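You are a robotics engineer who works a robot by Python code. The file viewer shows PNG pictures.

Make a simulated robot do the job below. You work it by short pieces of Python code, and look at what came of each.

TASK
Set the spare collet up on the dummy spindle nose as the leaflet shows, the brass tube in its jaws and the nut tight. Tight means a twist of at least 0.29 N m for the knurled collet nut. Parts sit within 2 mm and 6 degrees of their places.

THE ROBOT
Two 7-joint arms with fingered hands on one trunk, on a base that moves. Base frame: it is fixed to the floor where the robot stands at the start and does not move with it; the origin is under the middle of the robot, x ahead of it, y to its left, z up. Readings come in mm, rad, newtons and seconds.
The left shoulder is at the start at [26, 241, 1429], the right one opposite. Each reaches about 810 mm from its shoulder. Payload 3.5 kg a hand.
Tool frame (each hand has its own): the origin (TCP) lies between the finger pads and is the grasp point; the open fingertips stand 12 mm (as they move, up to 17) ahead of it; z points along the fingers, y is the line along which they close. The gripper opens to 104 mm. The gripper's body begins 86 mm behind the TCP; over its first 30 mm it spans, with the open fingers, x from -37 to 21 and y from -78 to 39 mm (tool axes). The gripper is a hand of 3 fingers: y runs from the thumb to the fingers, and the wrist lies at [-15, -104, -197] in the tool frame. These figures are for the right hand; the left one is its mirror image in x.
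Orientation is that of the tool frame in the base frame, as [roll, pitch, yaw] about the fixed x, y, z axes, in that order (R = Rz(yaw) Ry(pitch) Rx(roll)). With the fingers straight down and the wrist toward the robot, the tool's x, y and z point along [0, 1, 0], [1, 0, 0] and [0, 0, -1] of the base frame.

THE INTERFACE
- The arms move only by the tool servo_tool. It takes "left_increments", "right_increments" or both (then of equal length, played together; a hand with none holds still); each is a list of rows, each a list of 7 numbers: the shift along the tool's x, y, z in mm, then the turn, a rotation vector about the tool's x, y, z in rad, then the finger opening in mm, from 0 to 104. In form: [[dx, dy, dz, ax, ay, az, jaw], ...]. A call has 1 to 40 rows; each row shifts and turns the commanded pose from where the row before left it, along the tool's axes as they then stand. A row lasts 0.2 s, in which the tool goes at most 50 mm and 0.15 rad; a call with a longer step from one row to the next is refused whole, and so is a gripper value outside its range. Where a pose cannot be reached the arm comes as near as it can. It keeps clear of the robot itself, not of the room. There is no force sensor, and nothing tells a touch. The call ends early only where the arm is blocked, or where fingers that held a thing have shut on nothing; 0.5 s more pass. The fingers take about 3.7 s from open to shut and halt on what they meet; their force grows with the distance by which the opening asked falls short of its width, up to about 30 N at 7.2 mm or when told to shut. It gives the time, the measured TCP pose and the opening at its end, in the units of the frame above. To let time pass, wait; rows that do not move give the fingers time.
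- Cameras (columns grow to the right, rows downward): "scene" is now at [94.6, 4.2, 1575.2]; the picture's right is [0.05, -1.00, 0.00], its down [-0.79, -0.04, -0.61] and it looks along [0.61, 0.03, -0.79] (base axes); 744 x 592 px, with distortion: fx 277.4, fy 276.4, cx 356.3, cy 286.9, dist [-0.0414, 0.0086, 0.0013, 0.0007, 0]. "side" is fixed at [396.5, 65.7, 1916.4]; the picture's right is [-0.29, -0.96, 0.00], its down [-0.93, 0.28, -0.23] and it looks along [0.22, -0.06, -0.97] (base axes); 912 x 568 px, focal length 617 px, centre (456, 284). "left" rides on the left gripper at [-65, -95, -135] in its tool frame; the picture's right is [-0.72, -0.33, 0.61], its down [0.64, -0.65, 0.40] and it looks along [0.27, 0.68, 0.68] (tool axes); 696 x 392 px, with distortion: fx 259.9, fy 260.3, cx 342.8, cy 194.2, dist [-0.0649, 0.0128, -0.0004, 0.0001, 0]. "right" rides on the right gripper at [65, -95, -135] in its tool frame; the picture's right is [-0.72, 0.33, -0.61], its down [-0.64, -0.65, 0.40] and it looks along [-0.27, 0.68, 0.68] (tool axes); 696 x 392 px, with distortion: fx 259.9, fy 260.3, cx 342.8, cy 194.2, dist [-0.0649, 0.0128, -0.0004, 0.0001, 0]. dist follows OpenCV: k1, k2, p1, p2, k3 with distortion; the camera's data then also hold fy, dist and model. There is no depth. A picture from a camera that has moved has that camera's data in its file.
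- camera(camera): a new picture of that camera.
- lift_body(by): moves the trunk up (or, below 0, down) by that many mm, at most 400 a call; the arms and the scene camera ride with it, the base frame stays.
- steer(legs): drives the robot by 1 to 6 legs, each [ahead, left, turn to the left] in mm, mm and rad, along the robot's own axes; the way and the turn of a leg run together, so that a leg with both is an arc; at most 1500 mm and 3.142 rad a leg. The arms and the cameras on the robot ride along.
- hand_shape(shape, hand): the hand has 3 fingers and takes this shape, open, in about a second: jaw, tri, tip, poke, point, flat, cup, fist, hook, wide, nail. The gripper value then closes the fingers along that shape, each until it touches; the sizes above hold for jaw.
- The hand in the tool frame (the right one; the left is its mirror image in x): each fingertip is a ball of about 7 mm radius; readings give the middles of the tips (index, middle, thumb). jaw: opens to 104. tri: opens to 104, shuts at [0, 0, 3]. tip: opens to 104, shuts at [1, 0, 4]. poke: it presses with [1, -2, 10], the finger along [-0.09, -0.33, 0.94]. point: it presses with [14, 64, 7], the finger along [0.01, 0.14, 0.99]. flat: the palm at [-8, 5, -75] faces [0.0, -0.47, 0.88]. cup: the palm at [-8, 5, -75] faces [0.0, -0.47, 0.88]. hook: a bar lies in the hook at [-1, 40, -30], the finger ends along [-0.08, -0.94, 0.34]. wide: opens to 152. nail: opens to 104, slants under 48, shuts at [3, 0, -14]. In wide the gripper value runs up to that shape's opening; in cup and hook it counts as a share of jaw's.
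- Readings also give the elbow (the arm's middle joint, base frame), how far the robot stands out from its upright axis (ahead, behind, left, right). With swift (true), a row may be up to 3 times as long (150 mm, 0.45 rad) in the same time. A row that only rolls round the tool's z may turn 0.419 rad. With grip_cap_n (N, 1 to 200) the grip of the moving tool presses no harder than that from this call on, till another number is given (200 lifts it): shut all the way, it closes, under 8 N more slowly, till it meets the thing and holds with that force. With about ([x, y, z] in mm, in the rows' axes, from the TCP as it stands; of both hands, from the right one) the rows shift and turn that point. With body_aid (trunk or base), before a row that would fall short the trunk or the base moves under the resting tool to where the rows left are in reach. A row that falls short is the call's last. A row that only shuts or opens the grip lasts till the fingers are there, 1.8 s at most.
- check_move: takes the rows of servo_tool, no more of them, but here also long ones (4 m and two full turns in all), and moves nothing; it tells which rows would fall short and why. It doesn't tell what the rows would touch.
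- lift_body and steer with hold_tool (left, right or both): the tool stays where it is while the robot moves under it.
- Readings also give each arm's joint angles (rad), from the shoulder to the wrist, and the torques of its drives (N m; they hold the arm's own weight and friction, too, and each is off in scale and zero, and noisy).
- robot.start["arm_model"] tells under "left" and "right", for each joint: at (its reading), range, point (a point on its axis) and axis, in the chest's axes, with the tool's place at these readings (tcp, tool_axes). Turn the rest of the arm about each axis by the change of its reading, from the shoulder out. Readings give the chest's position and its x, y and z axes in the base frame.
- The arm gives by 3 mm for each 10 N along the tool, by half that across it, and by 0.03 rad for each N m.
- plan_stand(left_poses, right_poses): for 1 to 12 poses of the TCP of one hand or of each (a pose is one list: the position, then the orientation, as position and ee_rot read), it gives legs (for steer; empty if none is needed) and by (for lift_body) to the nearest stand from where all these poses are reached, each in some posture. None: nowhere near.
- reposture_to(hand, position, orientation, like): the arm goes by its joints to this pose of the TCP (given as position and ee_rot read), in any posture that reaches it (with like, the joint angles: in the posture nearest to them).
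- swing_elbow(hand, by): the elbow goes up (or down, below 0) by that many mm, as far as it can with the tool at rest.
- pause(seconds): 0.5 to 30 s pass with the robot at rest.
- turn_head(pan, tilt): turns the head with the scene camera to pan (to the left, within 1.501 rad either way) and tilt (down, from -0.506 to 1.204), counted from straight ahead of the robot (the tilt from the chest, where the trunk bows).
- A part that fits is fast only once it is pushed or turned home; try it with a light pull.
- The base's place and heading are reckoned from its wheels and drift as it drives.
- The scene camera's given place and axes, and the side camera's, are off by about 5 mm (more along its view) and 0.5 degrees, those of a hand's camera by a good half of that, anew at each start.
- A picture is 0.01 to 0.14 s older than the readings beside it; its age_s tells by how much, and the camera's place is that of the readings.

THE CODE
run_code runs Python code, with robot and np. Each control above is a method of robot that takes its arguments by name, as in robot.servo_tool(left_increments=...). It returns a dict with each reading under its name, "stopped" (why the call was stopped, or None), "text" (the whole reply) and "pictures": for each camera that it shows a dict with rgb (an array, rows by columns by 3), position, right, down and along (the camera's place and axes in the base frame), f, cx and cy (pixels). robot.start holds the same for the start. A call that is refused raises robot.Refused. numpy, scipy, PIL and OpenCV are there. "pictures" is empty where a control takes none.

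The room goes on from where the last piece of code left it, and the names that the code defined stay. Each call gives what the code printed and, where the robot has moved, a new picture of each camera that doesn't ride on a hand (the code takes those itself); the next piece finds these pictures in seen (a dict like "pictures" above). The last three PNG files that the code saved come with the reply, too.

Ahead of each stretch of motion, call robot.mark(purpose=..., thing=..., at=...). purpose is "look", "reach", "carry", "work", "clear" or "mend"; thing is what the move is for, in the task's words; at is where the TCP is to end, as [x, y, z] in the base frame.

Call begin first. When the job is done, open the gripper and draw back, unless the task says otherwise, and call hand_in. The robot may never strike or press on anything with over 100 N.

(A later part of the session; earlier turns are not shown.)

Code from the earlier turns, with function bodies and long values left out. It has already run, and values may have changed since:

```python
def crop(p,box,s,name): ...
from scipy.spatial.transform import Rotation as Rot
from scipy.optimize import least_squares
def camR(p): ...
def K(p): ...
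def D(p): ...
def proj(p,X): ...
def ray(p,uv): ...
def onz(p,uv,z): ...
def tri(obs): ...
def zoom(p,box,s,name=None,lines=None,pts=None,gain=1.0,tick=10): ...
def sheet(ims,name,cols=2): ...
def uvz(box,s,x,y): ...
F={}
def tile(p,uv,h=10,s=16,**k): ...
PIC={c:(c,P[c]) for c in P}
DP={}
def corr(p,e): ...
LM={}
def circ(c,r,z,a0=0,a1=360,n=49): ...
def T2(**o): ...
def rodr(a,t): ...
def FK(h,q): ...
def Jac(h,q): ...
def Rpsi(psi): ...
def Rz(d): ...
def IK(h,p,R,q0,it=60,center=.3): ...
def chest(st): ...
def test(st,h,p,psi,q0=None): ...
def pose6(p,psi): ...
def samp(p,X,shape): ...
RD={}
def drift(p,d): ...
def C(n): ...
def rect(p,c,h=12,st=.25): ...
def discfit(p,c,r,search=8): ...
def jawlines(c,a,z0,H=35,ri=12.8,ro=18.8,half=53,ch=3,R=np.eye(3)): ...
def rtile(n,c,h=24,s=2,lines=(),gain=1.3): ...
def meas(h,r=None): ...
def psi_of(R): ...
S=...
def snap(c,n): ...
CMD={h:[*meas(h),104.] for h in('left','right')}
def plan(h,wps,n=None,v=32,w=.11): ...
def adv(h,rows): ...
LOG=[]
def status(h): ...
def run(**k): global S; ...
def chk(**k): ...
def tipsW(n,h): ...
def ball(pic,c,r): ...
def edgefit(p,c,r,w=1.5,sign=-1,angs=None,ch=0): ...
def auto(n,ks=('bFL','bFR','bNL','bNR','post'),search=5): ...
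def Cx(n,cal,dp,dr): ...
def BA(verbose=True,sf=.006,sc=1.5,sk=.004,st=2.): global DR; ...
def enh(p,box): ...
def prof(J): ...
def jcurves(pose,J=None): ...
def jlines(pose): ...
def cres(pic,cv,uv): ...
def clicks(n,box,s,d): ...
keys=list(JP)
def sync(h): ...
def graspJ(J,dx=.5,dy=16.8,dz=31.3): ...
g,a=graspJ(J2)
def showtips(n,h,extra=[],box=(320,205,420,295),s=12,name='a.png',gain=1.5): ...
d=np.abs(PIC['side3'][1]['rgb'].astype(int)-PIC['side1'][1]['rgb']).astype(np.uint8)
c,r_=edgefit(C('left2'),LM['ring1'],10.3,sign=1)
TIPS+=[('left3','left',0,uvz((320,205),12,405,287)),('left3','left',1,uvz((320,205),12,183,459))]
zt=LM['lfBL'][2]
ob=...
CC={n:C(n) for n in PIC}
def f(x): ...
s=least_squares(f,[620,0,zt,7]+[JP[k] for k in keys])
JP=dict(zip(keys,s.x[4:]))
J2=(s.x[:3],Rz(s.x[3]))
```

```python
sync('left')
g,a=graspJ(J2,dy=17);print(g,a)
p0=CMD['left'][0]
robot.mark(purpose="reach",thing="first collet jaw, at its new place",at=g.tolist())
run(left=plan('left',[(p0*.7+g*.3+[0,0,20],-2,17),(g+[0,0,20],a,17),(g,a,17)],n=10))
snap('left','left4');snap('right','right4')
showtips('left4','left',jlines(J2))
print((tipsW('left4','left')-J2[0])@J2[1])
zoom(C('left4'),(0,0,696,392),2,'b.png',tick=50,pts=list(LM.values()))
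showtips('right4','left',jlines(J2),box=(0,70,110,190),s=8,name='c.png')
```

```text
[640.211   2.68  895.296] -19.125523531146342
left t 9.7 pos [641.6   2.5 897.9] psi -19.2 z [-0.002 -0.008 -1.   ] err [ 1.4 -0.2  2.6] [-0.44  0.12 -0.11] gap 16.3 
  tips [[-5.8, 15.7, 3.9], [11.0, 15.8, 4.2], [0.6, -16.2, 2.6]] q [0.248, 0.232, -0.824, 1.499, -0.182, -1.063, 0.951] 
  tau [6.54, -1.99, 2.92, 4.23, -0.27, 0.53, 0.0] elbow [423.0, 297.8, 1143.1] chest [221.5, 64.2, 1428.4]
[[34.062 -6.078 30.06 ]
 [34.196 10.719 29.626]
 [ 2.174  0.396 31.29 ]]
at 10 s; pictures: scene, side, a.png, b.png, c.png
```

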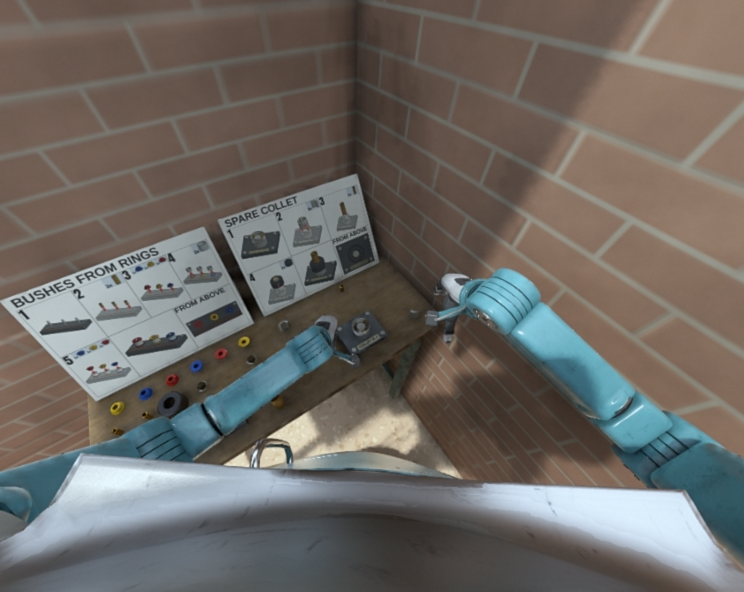

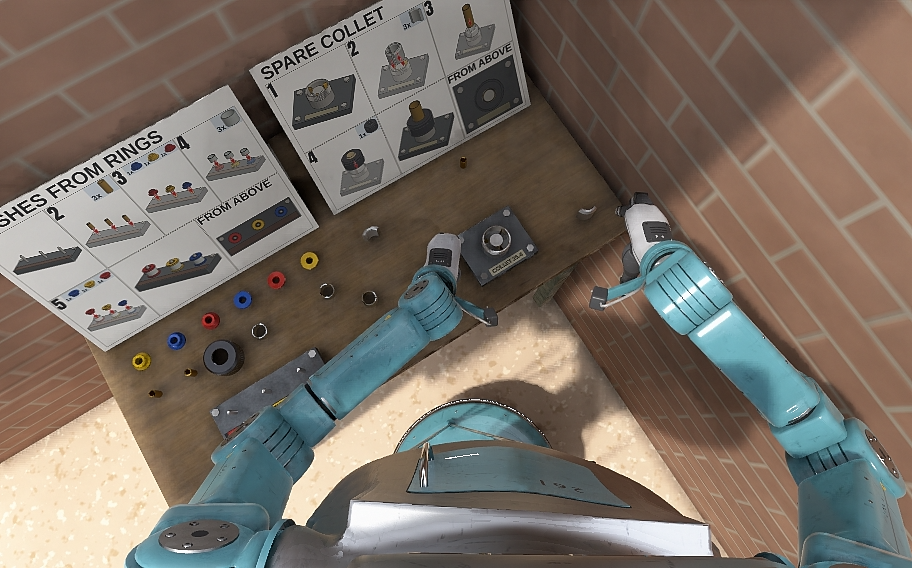

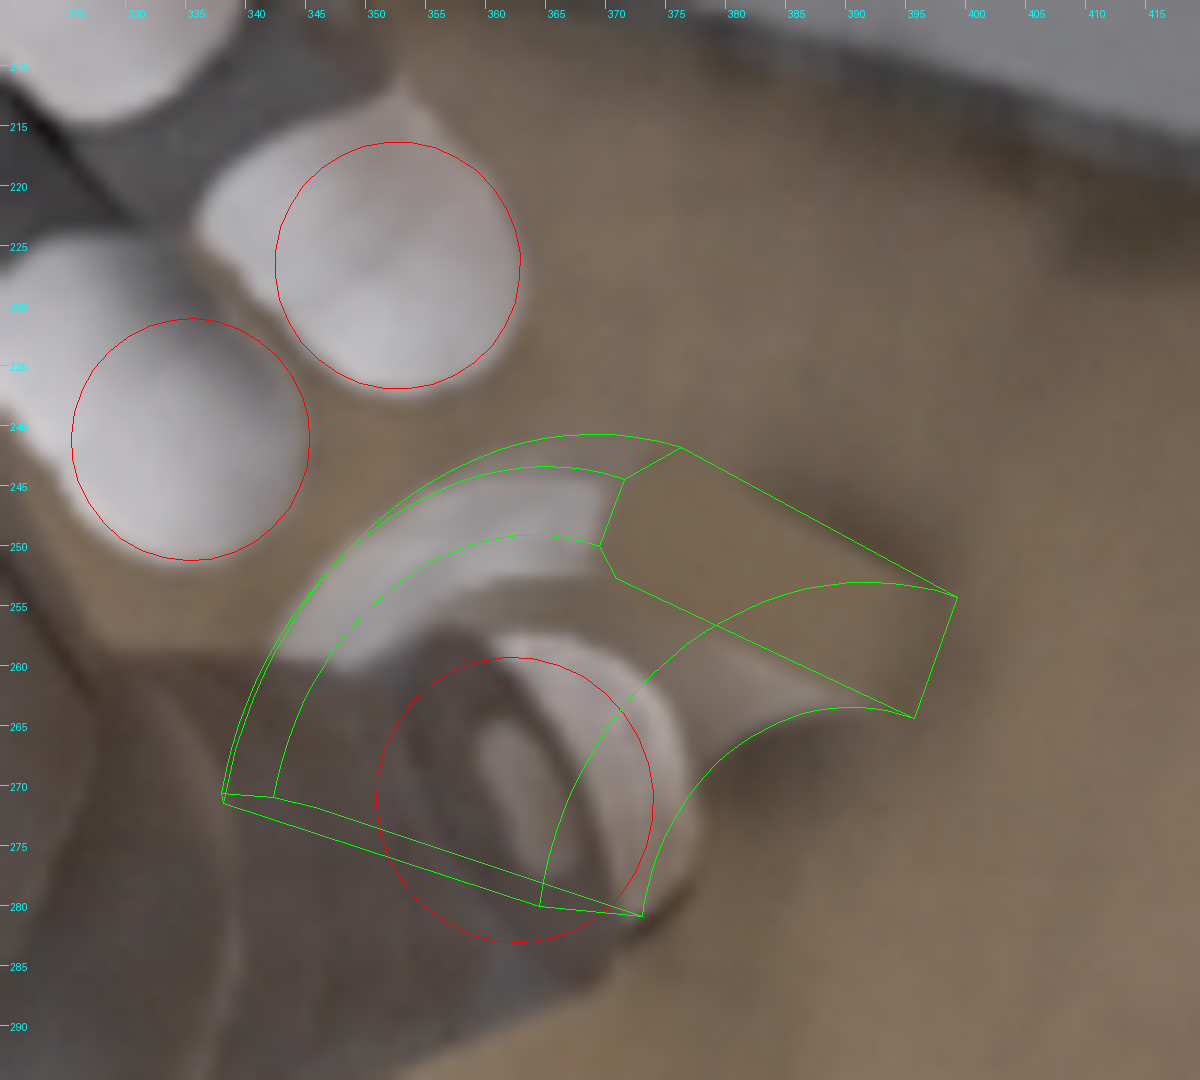

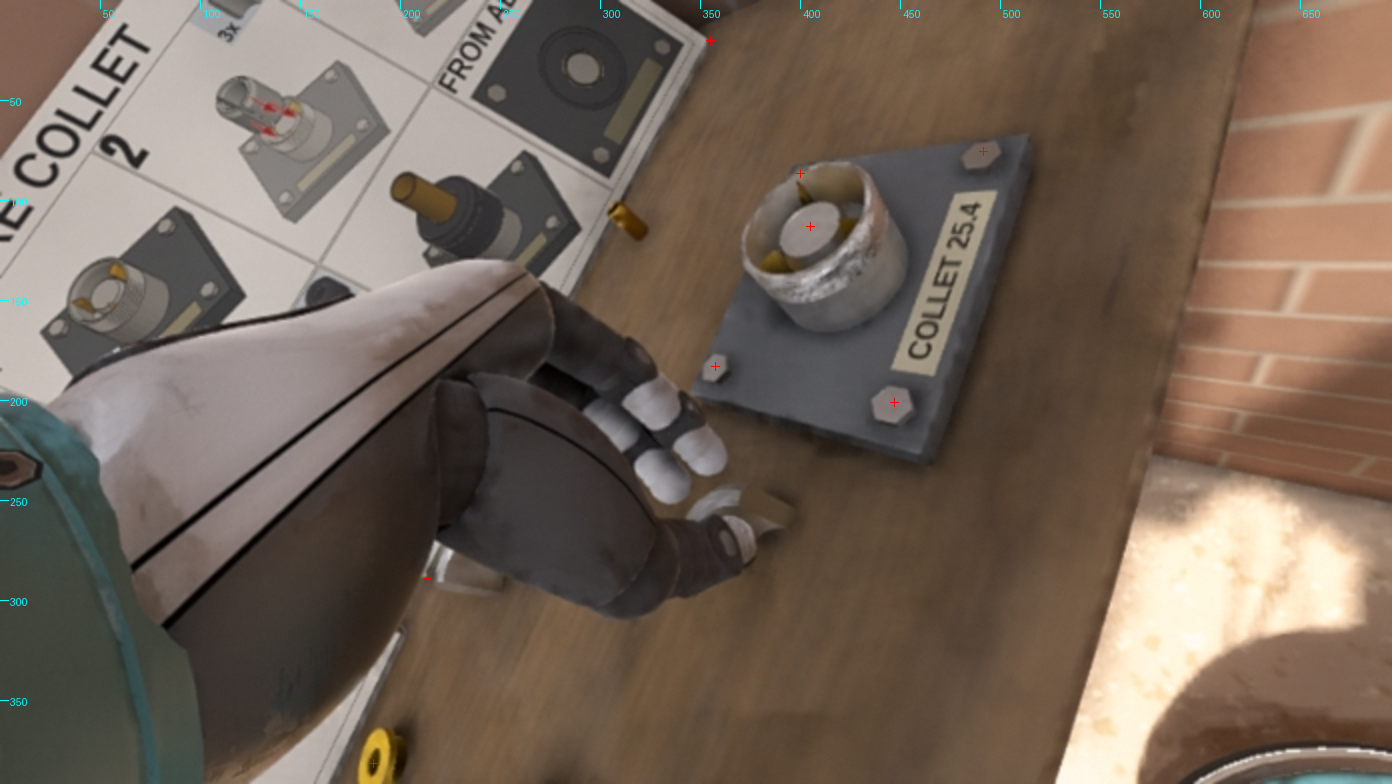

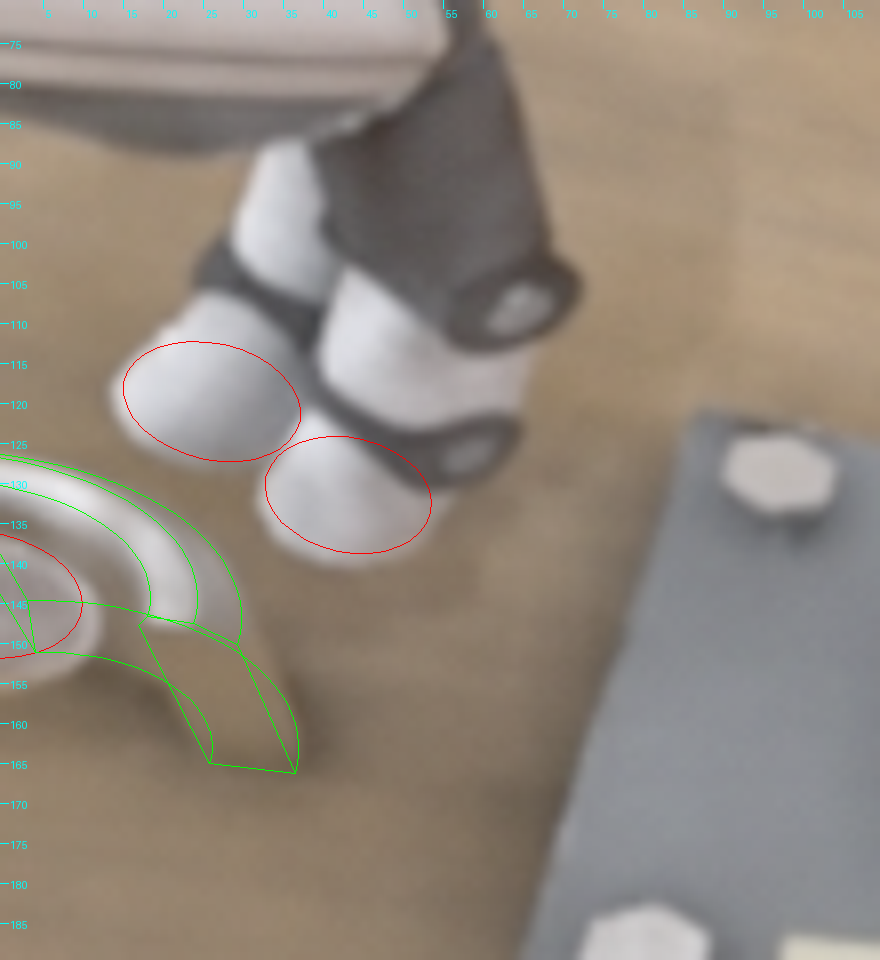

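```python
auto('left4',('bFL','bNL','bNR','post'))
TIPS+=[('left4','left',0,uvz((320,205),12,404,279)),('left4','left',1,uvz((320,205),12,186,452)),('right4','left',0,uvz((0,70),8,343,506)),('right4','left',1,uvz((0,70),8,203,408))]
z0=LM['post'].copy();BA(False);N=LM['post'];print(N-z0)
def rel(h,d,g=None,n=1,dpsi=0):
    p,R,g0=CMD[h];return plan(h,[(p+np.array(d,float),Rz(dpsi)@R,g0 if g is None else g)],n=n)
def grip(h,g,n=1): return [[0,0,0,0,0,0,float(g)]]*n
run(left=rel('left',J2[1]@[-1.3,0,-2.8]))
snap('left','left5')
print((tipsW('left5','left')-J2[0])@J2[1], PIC['left5'][1]['position']-PIC['left4'][1]['position'])
showtips('left5','left',jlines(J2))
```

```text
left4 bFL [356.7 183.3] [0.14 0.65] r 5.94
left4 bNL [445.2 201.6] [0.67 0.78] r 5.99
left4 bNR [489.9  77. ] [0.56 1.25] r 5.93
left4 post [403.9 114. ] [0.31 1.05] r 11.20
chi2 66.25828331560446 173 drift [-4.153 -3.234 -0.003]
scene [-0.352 -0.42   1.084] [ 0.222  0.09  -0.034] [-0.001 -0.586  0.599 -0.   ] sd [2.2 2.3 3.7] [0.2  0.21 0.13] [0.004 1.086 1.015 0.004]
right [ 1.32  -1.588  1.824] [-0.011  0.173  0.045] [ 0.001 -0.477  0.16  -0.001] sd [1.3 1.1 1.8] [0.16 0.15 0.12] [0.004 0.913 0.867 0.002]
left [-0.605 -2.166  6.137] [ 0.051 -0.061  0.018] [ 0.001 -0.841 -0.295  0.002] sd [0.6 0.6 1.4] [0.13 0.13 0.1 ] [0.003 0.766 0.655 0.002]
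side [ 0.836  1.097 -1.263] [-0.19  -0.084 -0.07 ] [-0.002 -0.099 -0.759 -0.   ] sd [2.6 2.8 4.5] [0.18 0.17 0.15] [0.004 1.392 1.377 0.   ]
post [666.1 -92.3 905. ] sd [0.9 0.6 1.3] maxres 0.27
tubeTop [539.2 157.9 932.3] sd [0.8 0.8 1.3] maxres 0.20
lfBL [805.8 167.4 863.7] sd [1.5 1.1 1.8] maxres 0.55
tips [array([-0.2,  1.4]), array([-2.3,  1. ]), array([ 1.4, -1.2]), array([ 0.9, -0.3]), array([-0.6, -0.3]), array([ 0.3, -0.2]), array([-0.1, -0.8]), array([ 0.4, -0.3])]
[ 1.022 -0.026 -0.302]
left t 10.2 pos [639.5   2.9 895. ] psi -19.2 z [-0.002 -0.008 -1.   ] err [ 0.5 -0.2  2.5] [-0.44  0.12 -0.11] gap 16.3 
  tips [[-5.8, 15.7, 3.9], [11.0, 15.8, 4.2], [0.6, -16.2, 2.6]] q [0.241, 0.232, -0.826, 1.497, -0.188, -1.059, 0.955] 
  tau [7.09, -1.95, 2.58, 4.41, -0.29, 0.56, 0.03] elbow [420.6, 298.1, 1142.9] chest [221.5, 64.3, 1428.4]
[[31.947 -6.388 27.16 ]
 [32.081 10.409 26.726]
 [ 0.059  0.086 28.39 ]] [-3.8 -0.5 -1.6]
at 10 s; pictures: scene, side, a.png
```

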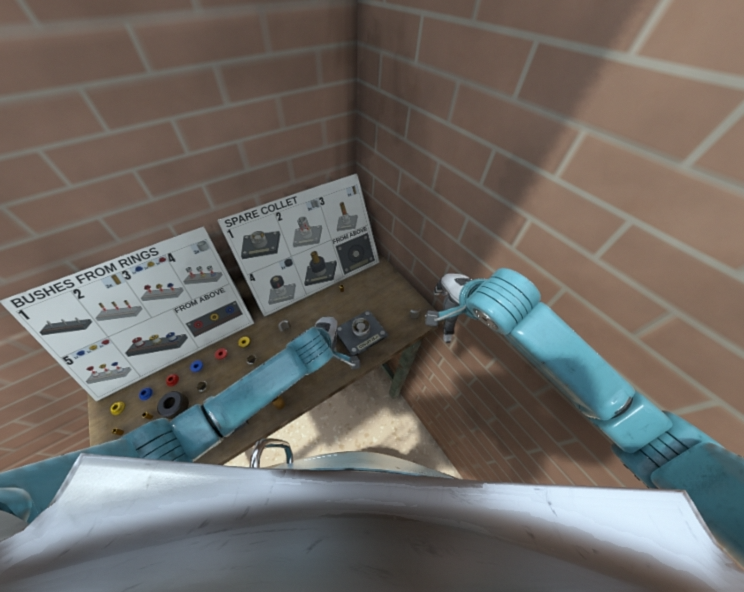

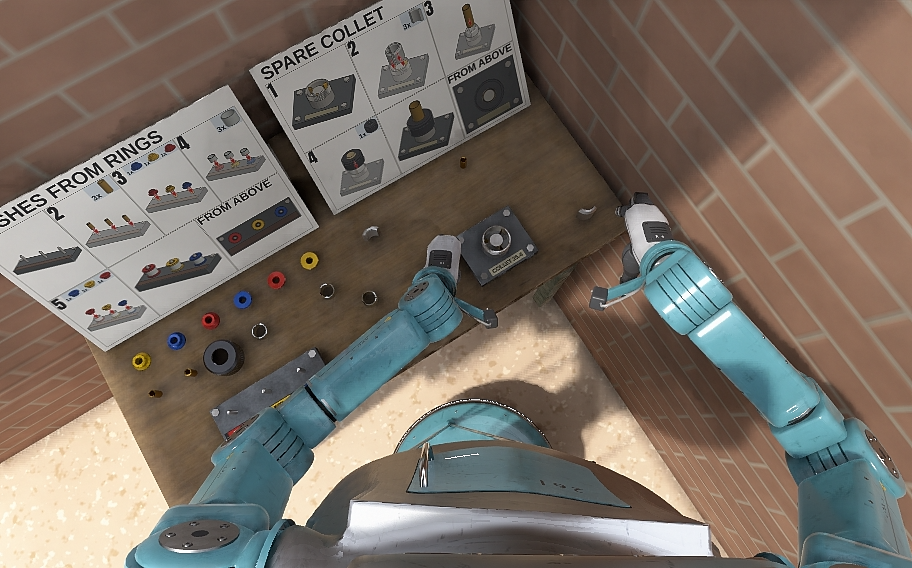

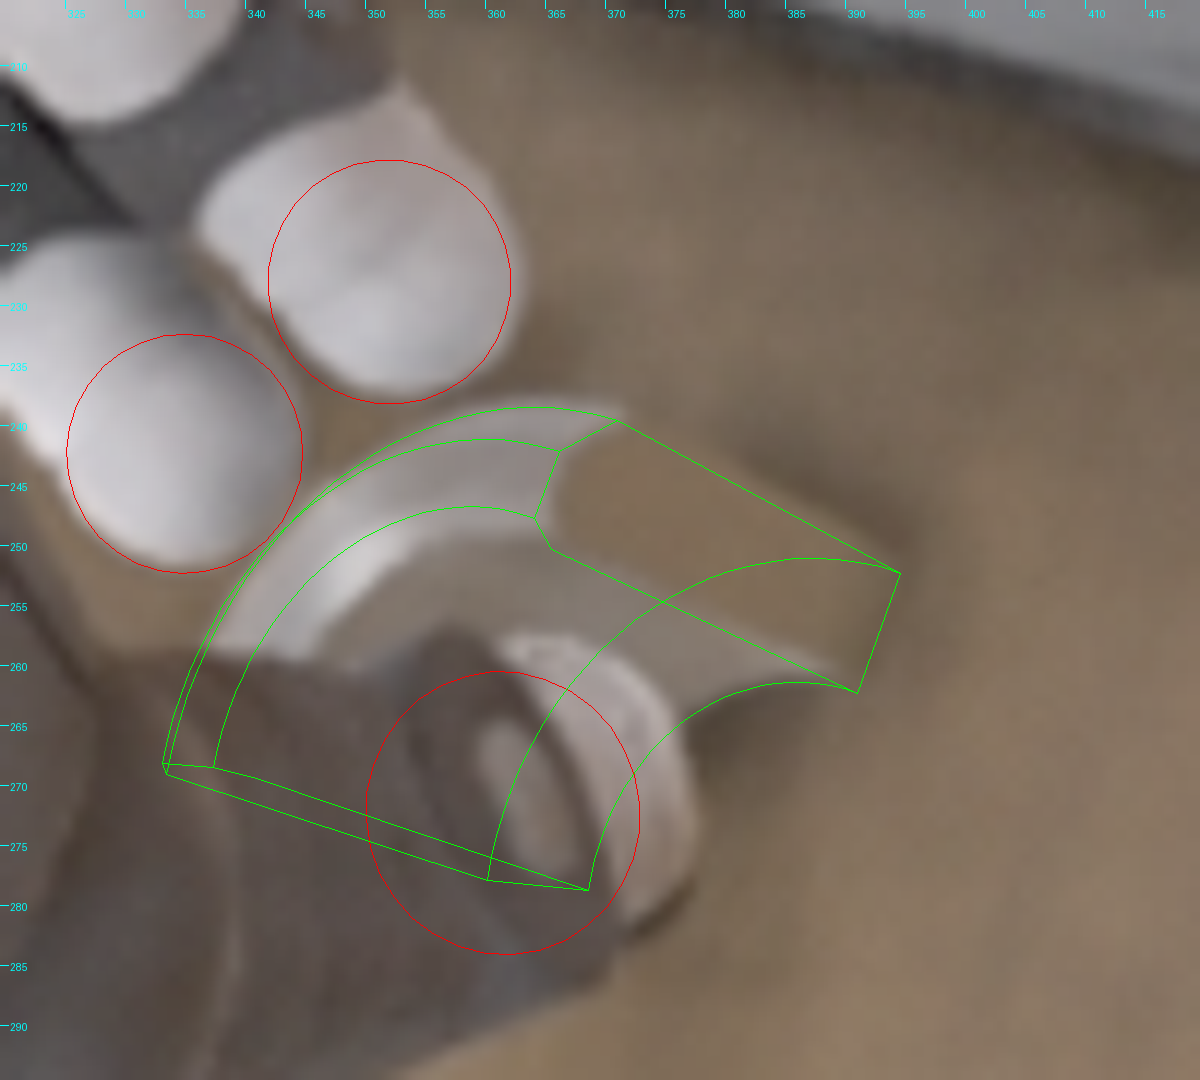

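```python
run(left=grip('left',0),grip_cap_n=7)
RD['left']=RD['right']={k:v for k,v in robot.start.items() if k!='pictures'}
RD['left1']=RD['right1']={'left_position':[623.6,89.0,1170.5],'left_ee_rot':[-3.142,0,1.212],'right_position':[553.5,-235.8,1075.9],'right_ee_rot':[3.141,0.001,1.213]}
snap('left','left6');snap('right','right6')
for n,(c,p) in PIC.items():
    if c in('left','right'):
        t,R=meas(c,RD[n]);print(n,R.T@(p['position']-t),(camR(p)@R)[2]*1000,(camR(p)@R)[0]*1000)
showtips('left6','left',jlines(J2))
showtips('right6','left',jlines(J2),box=(0,70,110,190),s=8,name='c.png')
```

```text
left t 11.5 pos [639.6   2.4 895. ] psi -19.2 z [-0.002 -0.008 -1.   ] err [ 0.6 -0.7  2.5] [-0.44  0.12 -0.11] gap 0.0 
  tips [[-6.0, 4.1, 5.7], [11.0, 6.6, 2.6], [1.2, -10.8, 3.9]] q [0.243, 0.232, -0.826, 1.496, -0.188, -1.058, 0.956] 
  tau [6.46, -1.57, 2.8, 4.12, -0.22, 0.25, -0.06] elbow [420.6, 298.1, 1142.9] chest [221.3, 64.2, 1428.4]
right [  63.484  -94.403 -135.513] [-267.662  684.856  677.739] [-720.77   324.476 -612.54 ]
left [ -65.576  -96.063 -134.847] [269.684 682.886 678.924] [-719.503 -325.684  613.388]
left1 [ -65.03   -94.747 -135.239] [270.072 683.061 678.593] [-718.989 -325.692  613.986]
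right1 [  63.956  -95.199 -135.02 ] [-269.129  683.075  678.954] [-720.069  325.448 -612.85 ]
left2 [ -65.294  -95.973 -135.574] [269.142 684.054 677.962] [-718.474 -326.177  614.332]
right2 [  65.151  -94.579 -133.621] [-268.896  683.426  678.692] [-718.651  326.791 -613.799]
left2b [ -65.294  -95.973 -135.574] [269.142 684.054 677.962] [-718.474 -326.177  614.332]
left3 [ -63.979  -96.078 -136.004] [268.17  683.138 679.27 ] [-719.65  -326.702  612.674]
right3 [  65.151  -94.579 -133.621] [-268.641  683.639  678.579] [-718.841  326.639 -613.656]
left3b [ -63.979  -96.078 -136.004] [268.17  683.138 679.27 ] [-719.65  -326.702  612.674]
left4 [ -63.806  -93.791 -133.549] [269.26  682.599 679.38 ] [-718.846 -327.006  613.456]
right4 [  65.057  -94.544 -133.621] [-268.683  683.638  678.563] [-718.807  326.636 -613.698]
left5 [ -65.226  -95.099 -134.839] [270.381 683.241 678.289] [-718.519 -325.724  614.519]
left6 [ -65.226  -95.099 -134.839] [270.376 683.18  678.352] [-718.745 -325.553  614.346]
right6 [  65.057  -94.544 -133.621] [-268.624  683.722  678.503] [-718.872  326.55  -613.668]
at 12 s; pictures: scene, side, a.png, c.png
```

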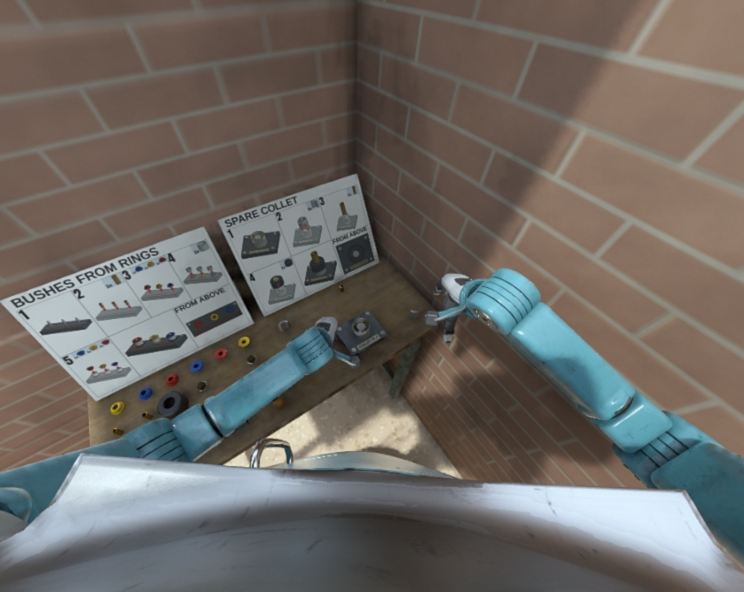

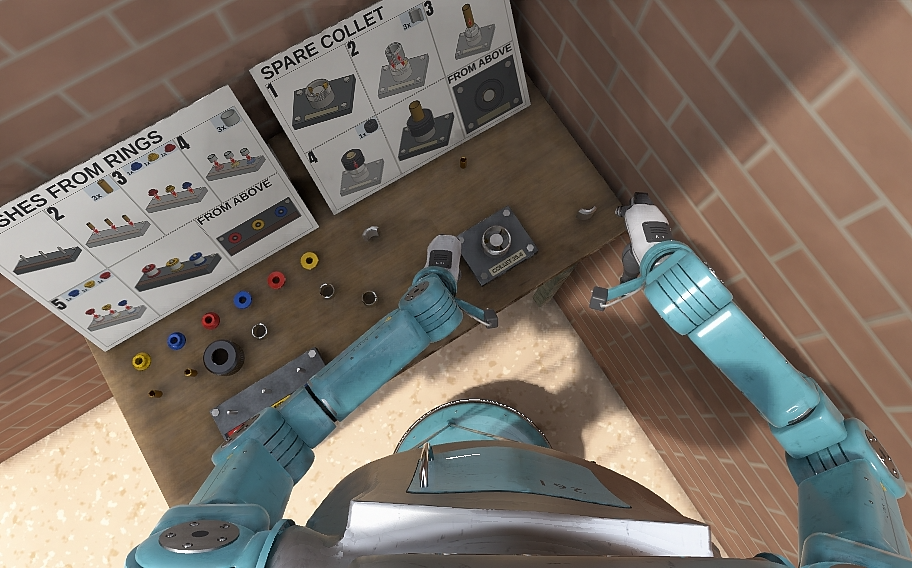

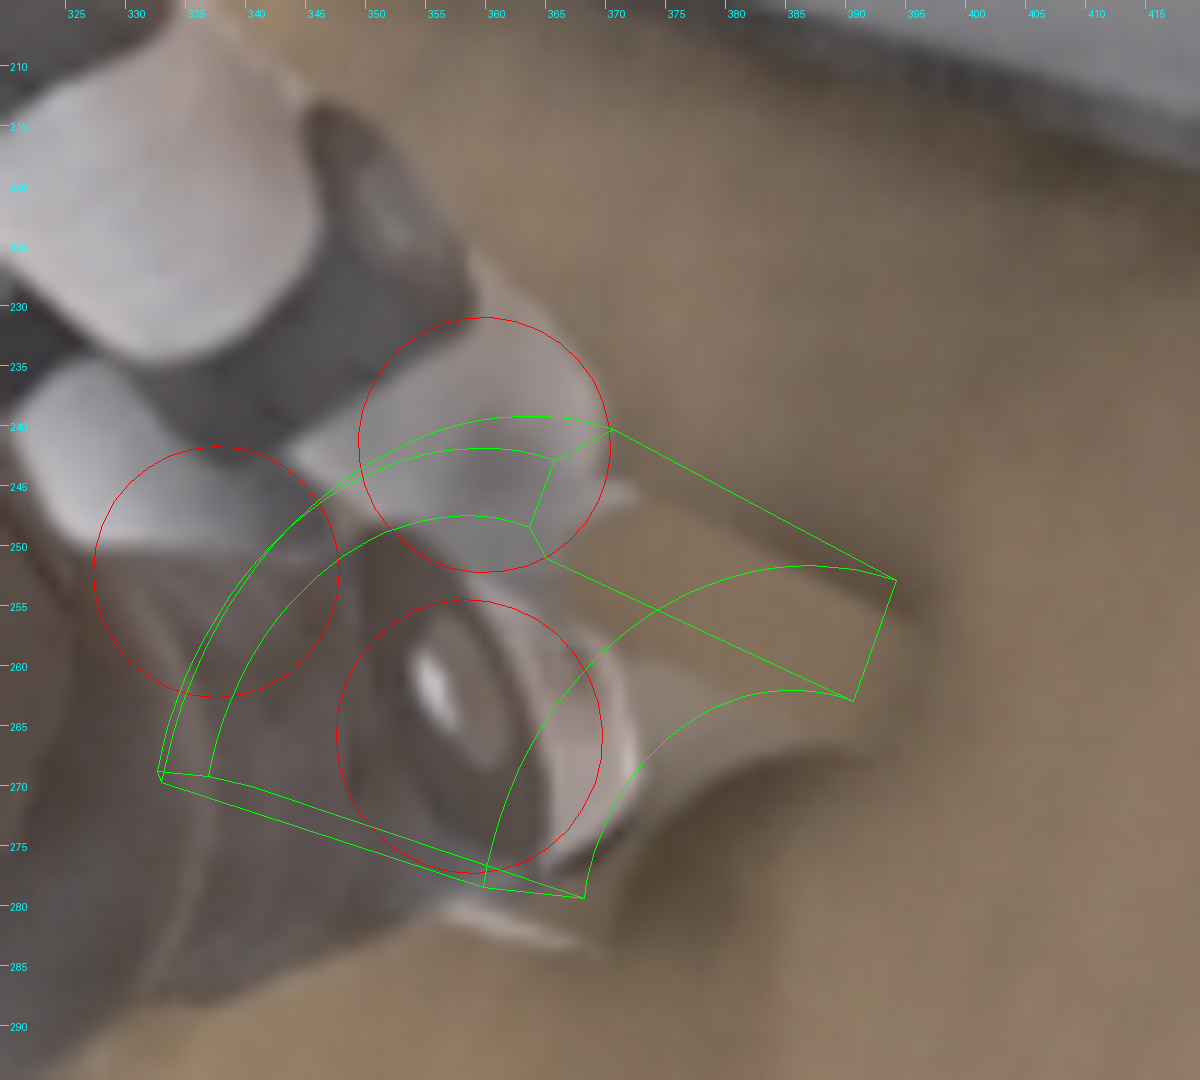

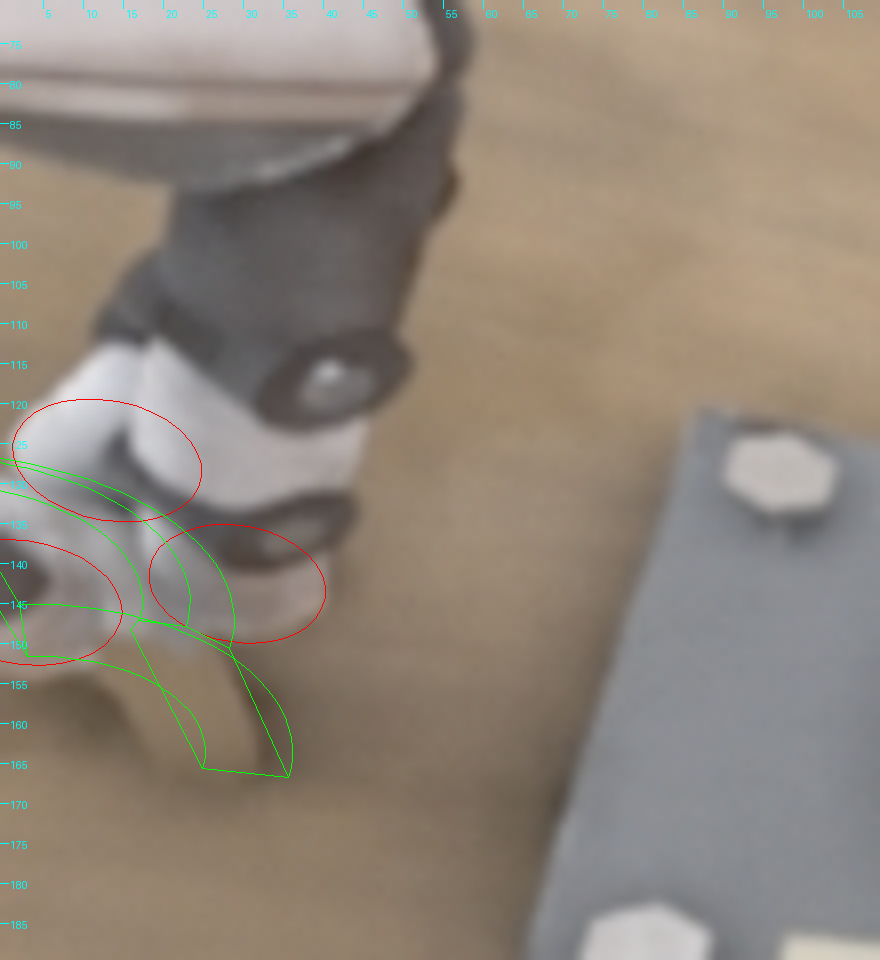

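```python
MP={'left':np.array([-64.9,-95.1,-135.]),'right':np.array([64.7,-95,-135.])}
MR={h:Rot.from_matrix([(camR(PIC[n][1])@meas(h,RD[n])[1]).T for n in PIC if PIC[n][0]==h]).mean().as_matrix() for h in MP}  # cam->tool
def fuse(n):
    c,p=PIC[n]
    if c not in MP or p.get('fused'): return
    t,R=meas(c,RD[n]);q=dict(p);q['fused']=1;q['rawpos']=p['position']
    q['position']=.35*p['position']+.65*(t+R@MP[c])
    q['right'],q['down'],q['along']=Rot.from_matrix([camR(p).T,R@MR[c]]).mean().as_matrix().T
    PIC[n]=(c,q)
for n in list(PIC): fuse(n)
def snap(c,n):
    r=robot.camera(camera=c);PIC[n]=(c,r['pictures'][c]);RD[n]={k:v for k,v in S.items() if k!='pictures'};fuse(n)
def toolpose(n):
    c,p=PIC[n];q=corr(p,DP.get(n,np.zeros(6)));R=camR(q).T@MR[c].T;return q['position']-R@MP[c],R
def tipsW(n,h,dp=False):
    if PIC[n][0]==h:
        q=PIC[n][1];R=camR(q).T@MR[h].T;p=q['position']-R@MP[h]
        if dp: p,R=toolpose(n)
    else: p,R=meas(h,RD[n])
    return p+np.array(RD[n][h+'_fingertips'])@R.T
auto('left5',('bFL','bNL','bNR','post'));auto('right6')
BA(False);N=LM['post'];zt=N[2]-41.2
print({n:DP[n][:3].round(1) for n in DP})
A0=15.2
def dirv(a): return np.array([np.cos(np.radians(a)),np.sin(np.radians(a)),0])
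CMD['left'][0]=CMD['left'][0]+[.5,0,1.3]
p0=CMD['left'][0];tgt=np.r_[(N+20*dirv(A0))[:2],zt+31.3+46+7];print(tgt)
rows=plan('left',[(p0+[0,0,25],-19.2,0),(p0*.8+tgt*.2+[0,0,42],-12,0),(tgt+[-6,12,6],11,0),(tgt,A0,0)],n=13)
chk(left=rows)
```

```text
left5 bFL [354.2 180.7] [-0.71 -0.58] r 6.02
left5 bNL [441.9 198.3] [-0.96 -0.59] r 5.95
left5 bNR [486.8  73.9] [-0.69 -0.9 ] r 6.02
left5 post [400.9 110.9] [-0.7  -0.73] r 11.32
right6 bFL [ 97.1 128.6] [-0.13  0.01] r 6.05
right6 bFR [189. 148.] [-0.11  0.05] r 5.99
right6 bNL [ 80.4 188.4] [-0.02 -0.06] r 6.11
right6 bNR [183.9 200.1] [ 0.04 -0.18] r 6.09
right6 post [143.3 154.9] [-0.06  0.05] r 11.34
chi2 60.739157134257866 191 drift [-4.252 -3.241 -0.003]
scene [-0.937 -0.353  0.073] [ 0.207  0.133 -0.017] [-0.001 -0.505  0.578 -0.   ] sd [2.2 2.3 3.7] [0.2  0.21 0.13] [0.004 1.084 1.013 0.004]
right [ 1.844 -1.235  0.774] [-0.028  0.146  0.076] [ 0.001 -0.647 -0.042  0.001] sd [1.3 1.1 1.8] [0.15 0.15 0.12] [0.004 0.903 0.847 0.002]
left [-1.153 -1.329  6.591] [-0.015  0.017  0.029] [ 0.001 -0.8    0.092 -0.001] sd [0.6 0.6 1.3] [0.13 0.13 0.1 ] [0.003 0.757 0.637 0.002]
side [-0.018  1.502 -1.848] [-0.185 -0.036 -0.022] [-0.003  0.033 -0.785 -0.   ] sd [2.6 2.8 4.5] [0.18 0.17 0.14] [0.004 1.391 1.376 0.   ]
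post [665.9 -92.1 904.5] sd [0.9 0.6 1.2] maxres 0.31
tubeTop [538.9 158.7 931.7] sd [0.8 0.7 1.2] maxres 0.19
lfBL [806.  168.1 863. ] sd [1.4 1.1 1.7] maxres 0.52
tips [array([0.5, 0.3]), array([-1.8,  0.1]), array([ 1., -1.]), array([ 0.3, -0. ]), array([-0.5, -0.9]), array([ 0.6, -1. ]), array([ 0.5, -0.8]), array([ 1. , -0.2])]
{'left': array([-0. , -0.1, -0. ]), 'right': array([ 0. , -0.1, -0. ]), 'scene': array([-0. ,  0.1, -0. ]), 'left1': array([-0.,  0.,  0.]), 'right1': array([0. , 0.2, 0.1]), 'scene1': array([-0. , -0.1,  0. ]), 'left2': array([ 0.5,  0.3, -0. ]), 'left3': array([-0.5, -0.2, -0.1]), 'right2': array([-0., -0.,  0.]), 'right3': array([-0. , -0. , -0.1]), 'left4': array([0.3, 0. , 0. ]), 'left5': array([-0.2,  0. ,  0.2]), 'right6': array([-0. , -0. , -0.1])}
[685.245 -86.841 947.584]
every row is in reach
left fingertips at the last pose, as now bent (base frame): [[691.0, -91.0, 943.0], [689.0, -74.0, 944.0], [674.0, -88.0, 943.0]]
at 12 s; pictures: scene, side
```

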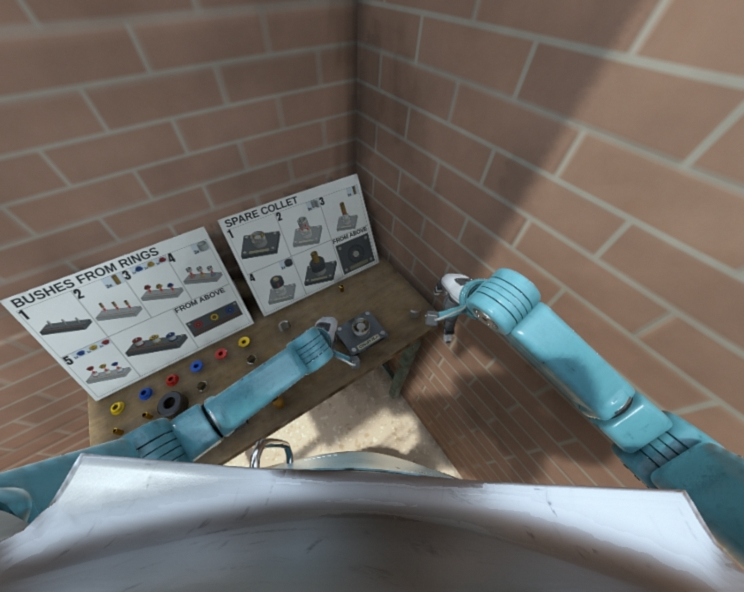

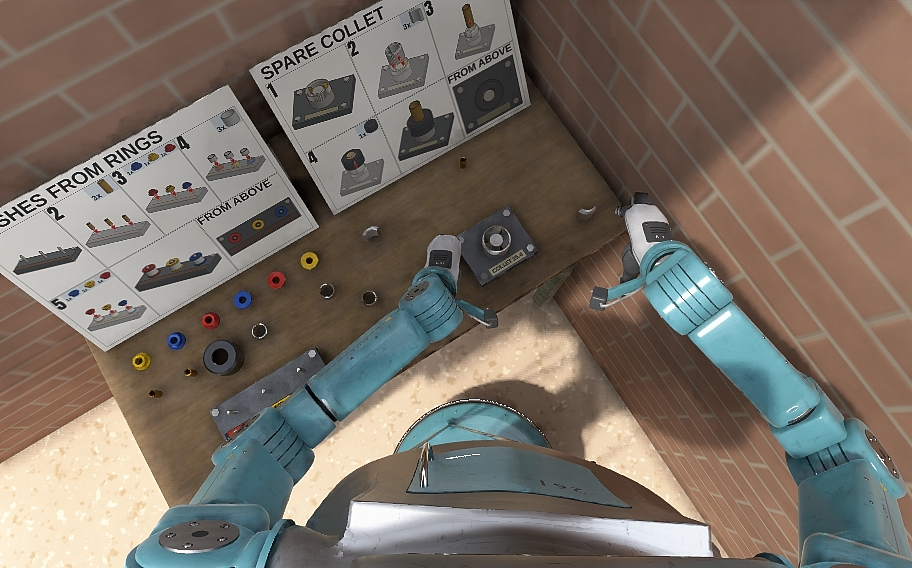

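```python
robot.mark(purpose="carry",thing="first collet jaw into the spindle nose",at=[float(tgt[0]),float(tgt[1]),float(zt+59.5)])
run(left=rows)
snap('left','left7');snap('right','right7')
p,R=meas('left');Jh=(p+R@[.5,-20,31.3],Rz(psi_of(R)))
showtips('left7','left',jlines(Jh),box=(325,215,435,305))
zoom(C('right7'),(0,0,696,392),2,'b.png',tick=50)
zoom(C('left7'),(0,0,696,392),2,'c.png',tick=50)
```

```text
left t 14.6 pos [685.1 -86.8 948.2] psi 15.0 z [ 0.002 -0.004 -1.   ] err [-0.1  0.   0.6] [-0.21 -0.09 -0.23] gap 0.0 
  tips [[-5.4, 4.8, 5.3], [10.9, 5.6, 3.3], [0.2, -11.7, 3.5]] q [0.595, -0.182, -0.862, 0.967, -0.325, -1.415, 1.503] 
  tau [11.11, -5.1, 2.24, 4.56, -0.5, 0.18, -0.01] elbow [459.2, 149.0, 1195.7] chest [221.5, 64.4, 1429.0]
at 15 s; pictures: scene, side, a.png, b.png, c.png
```

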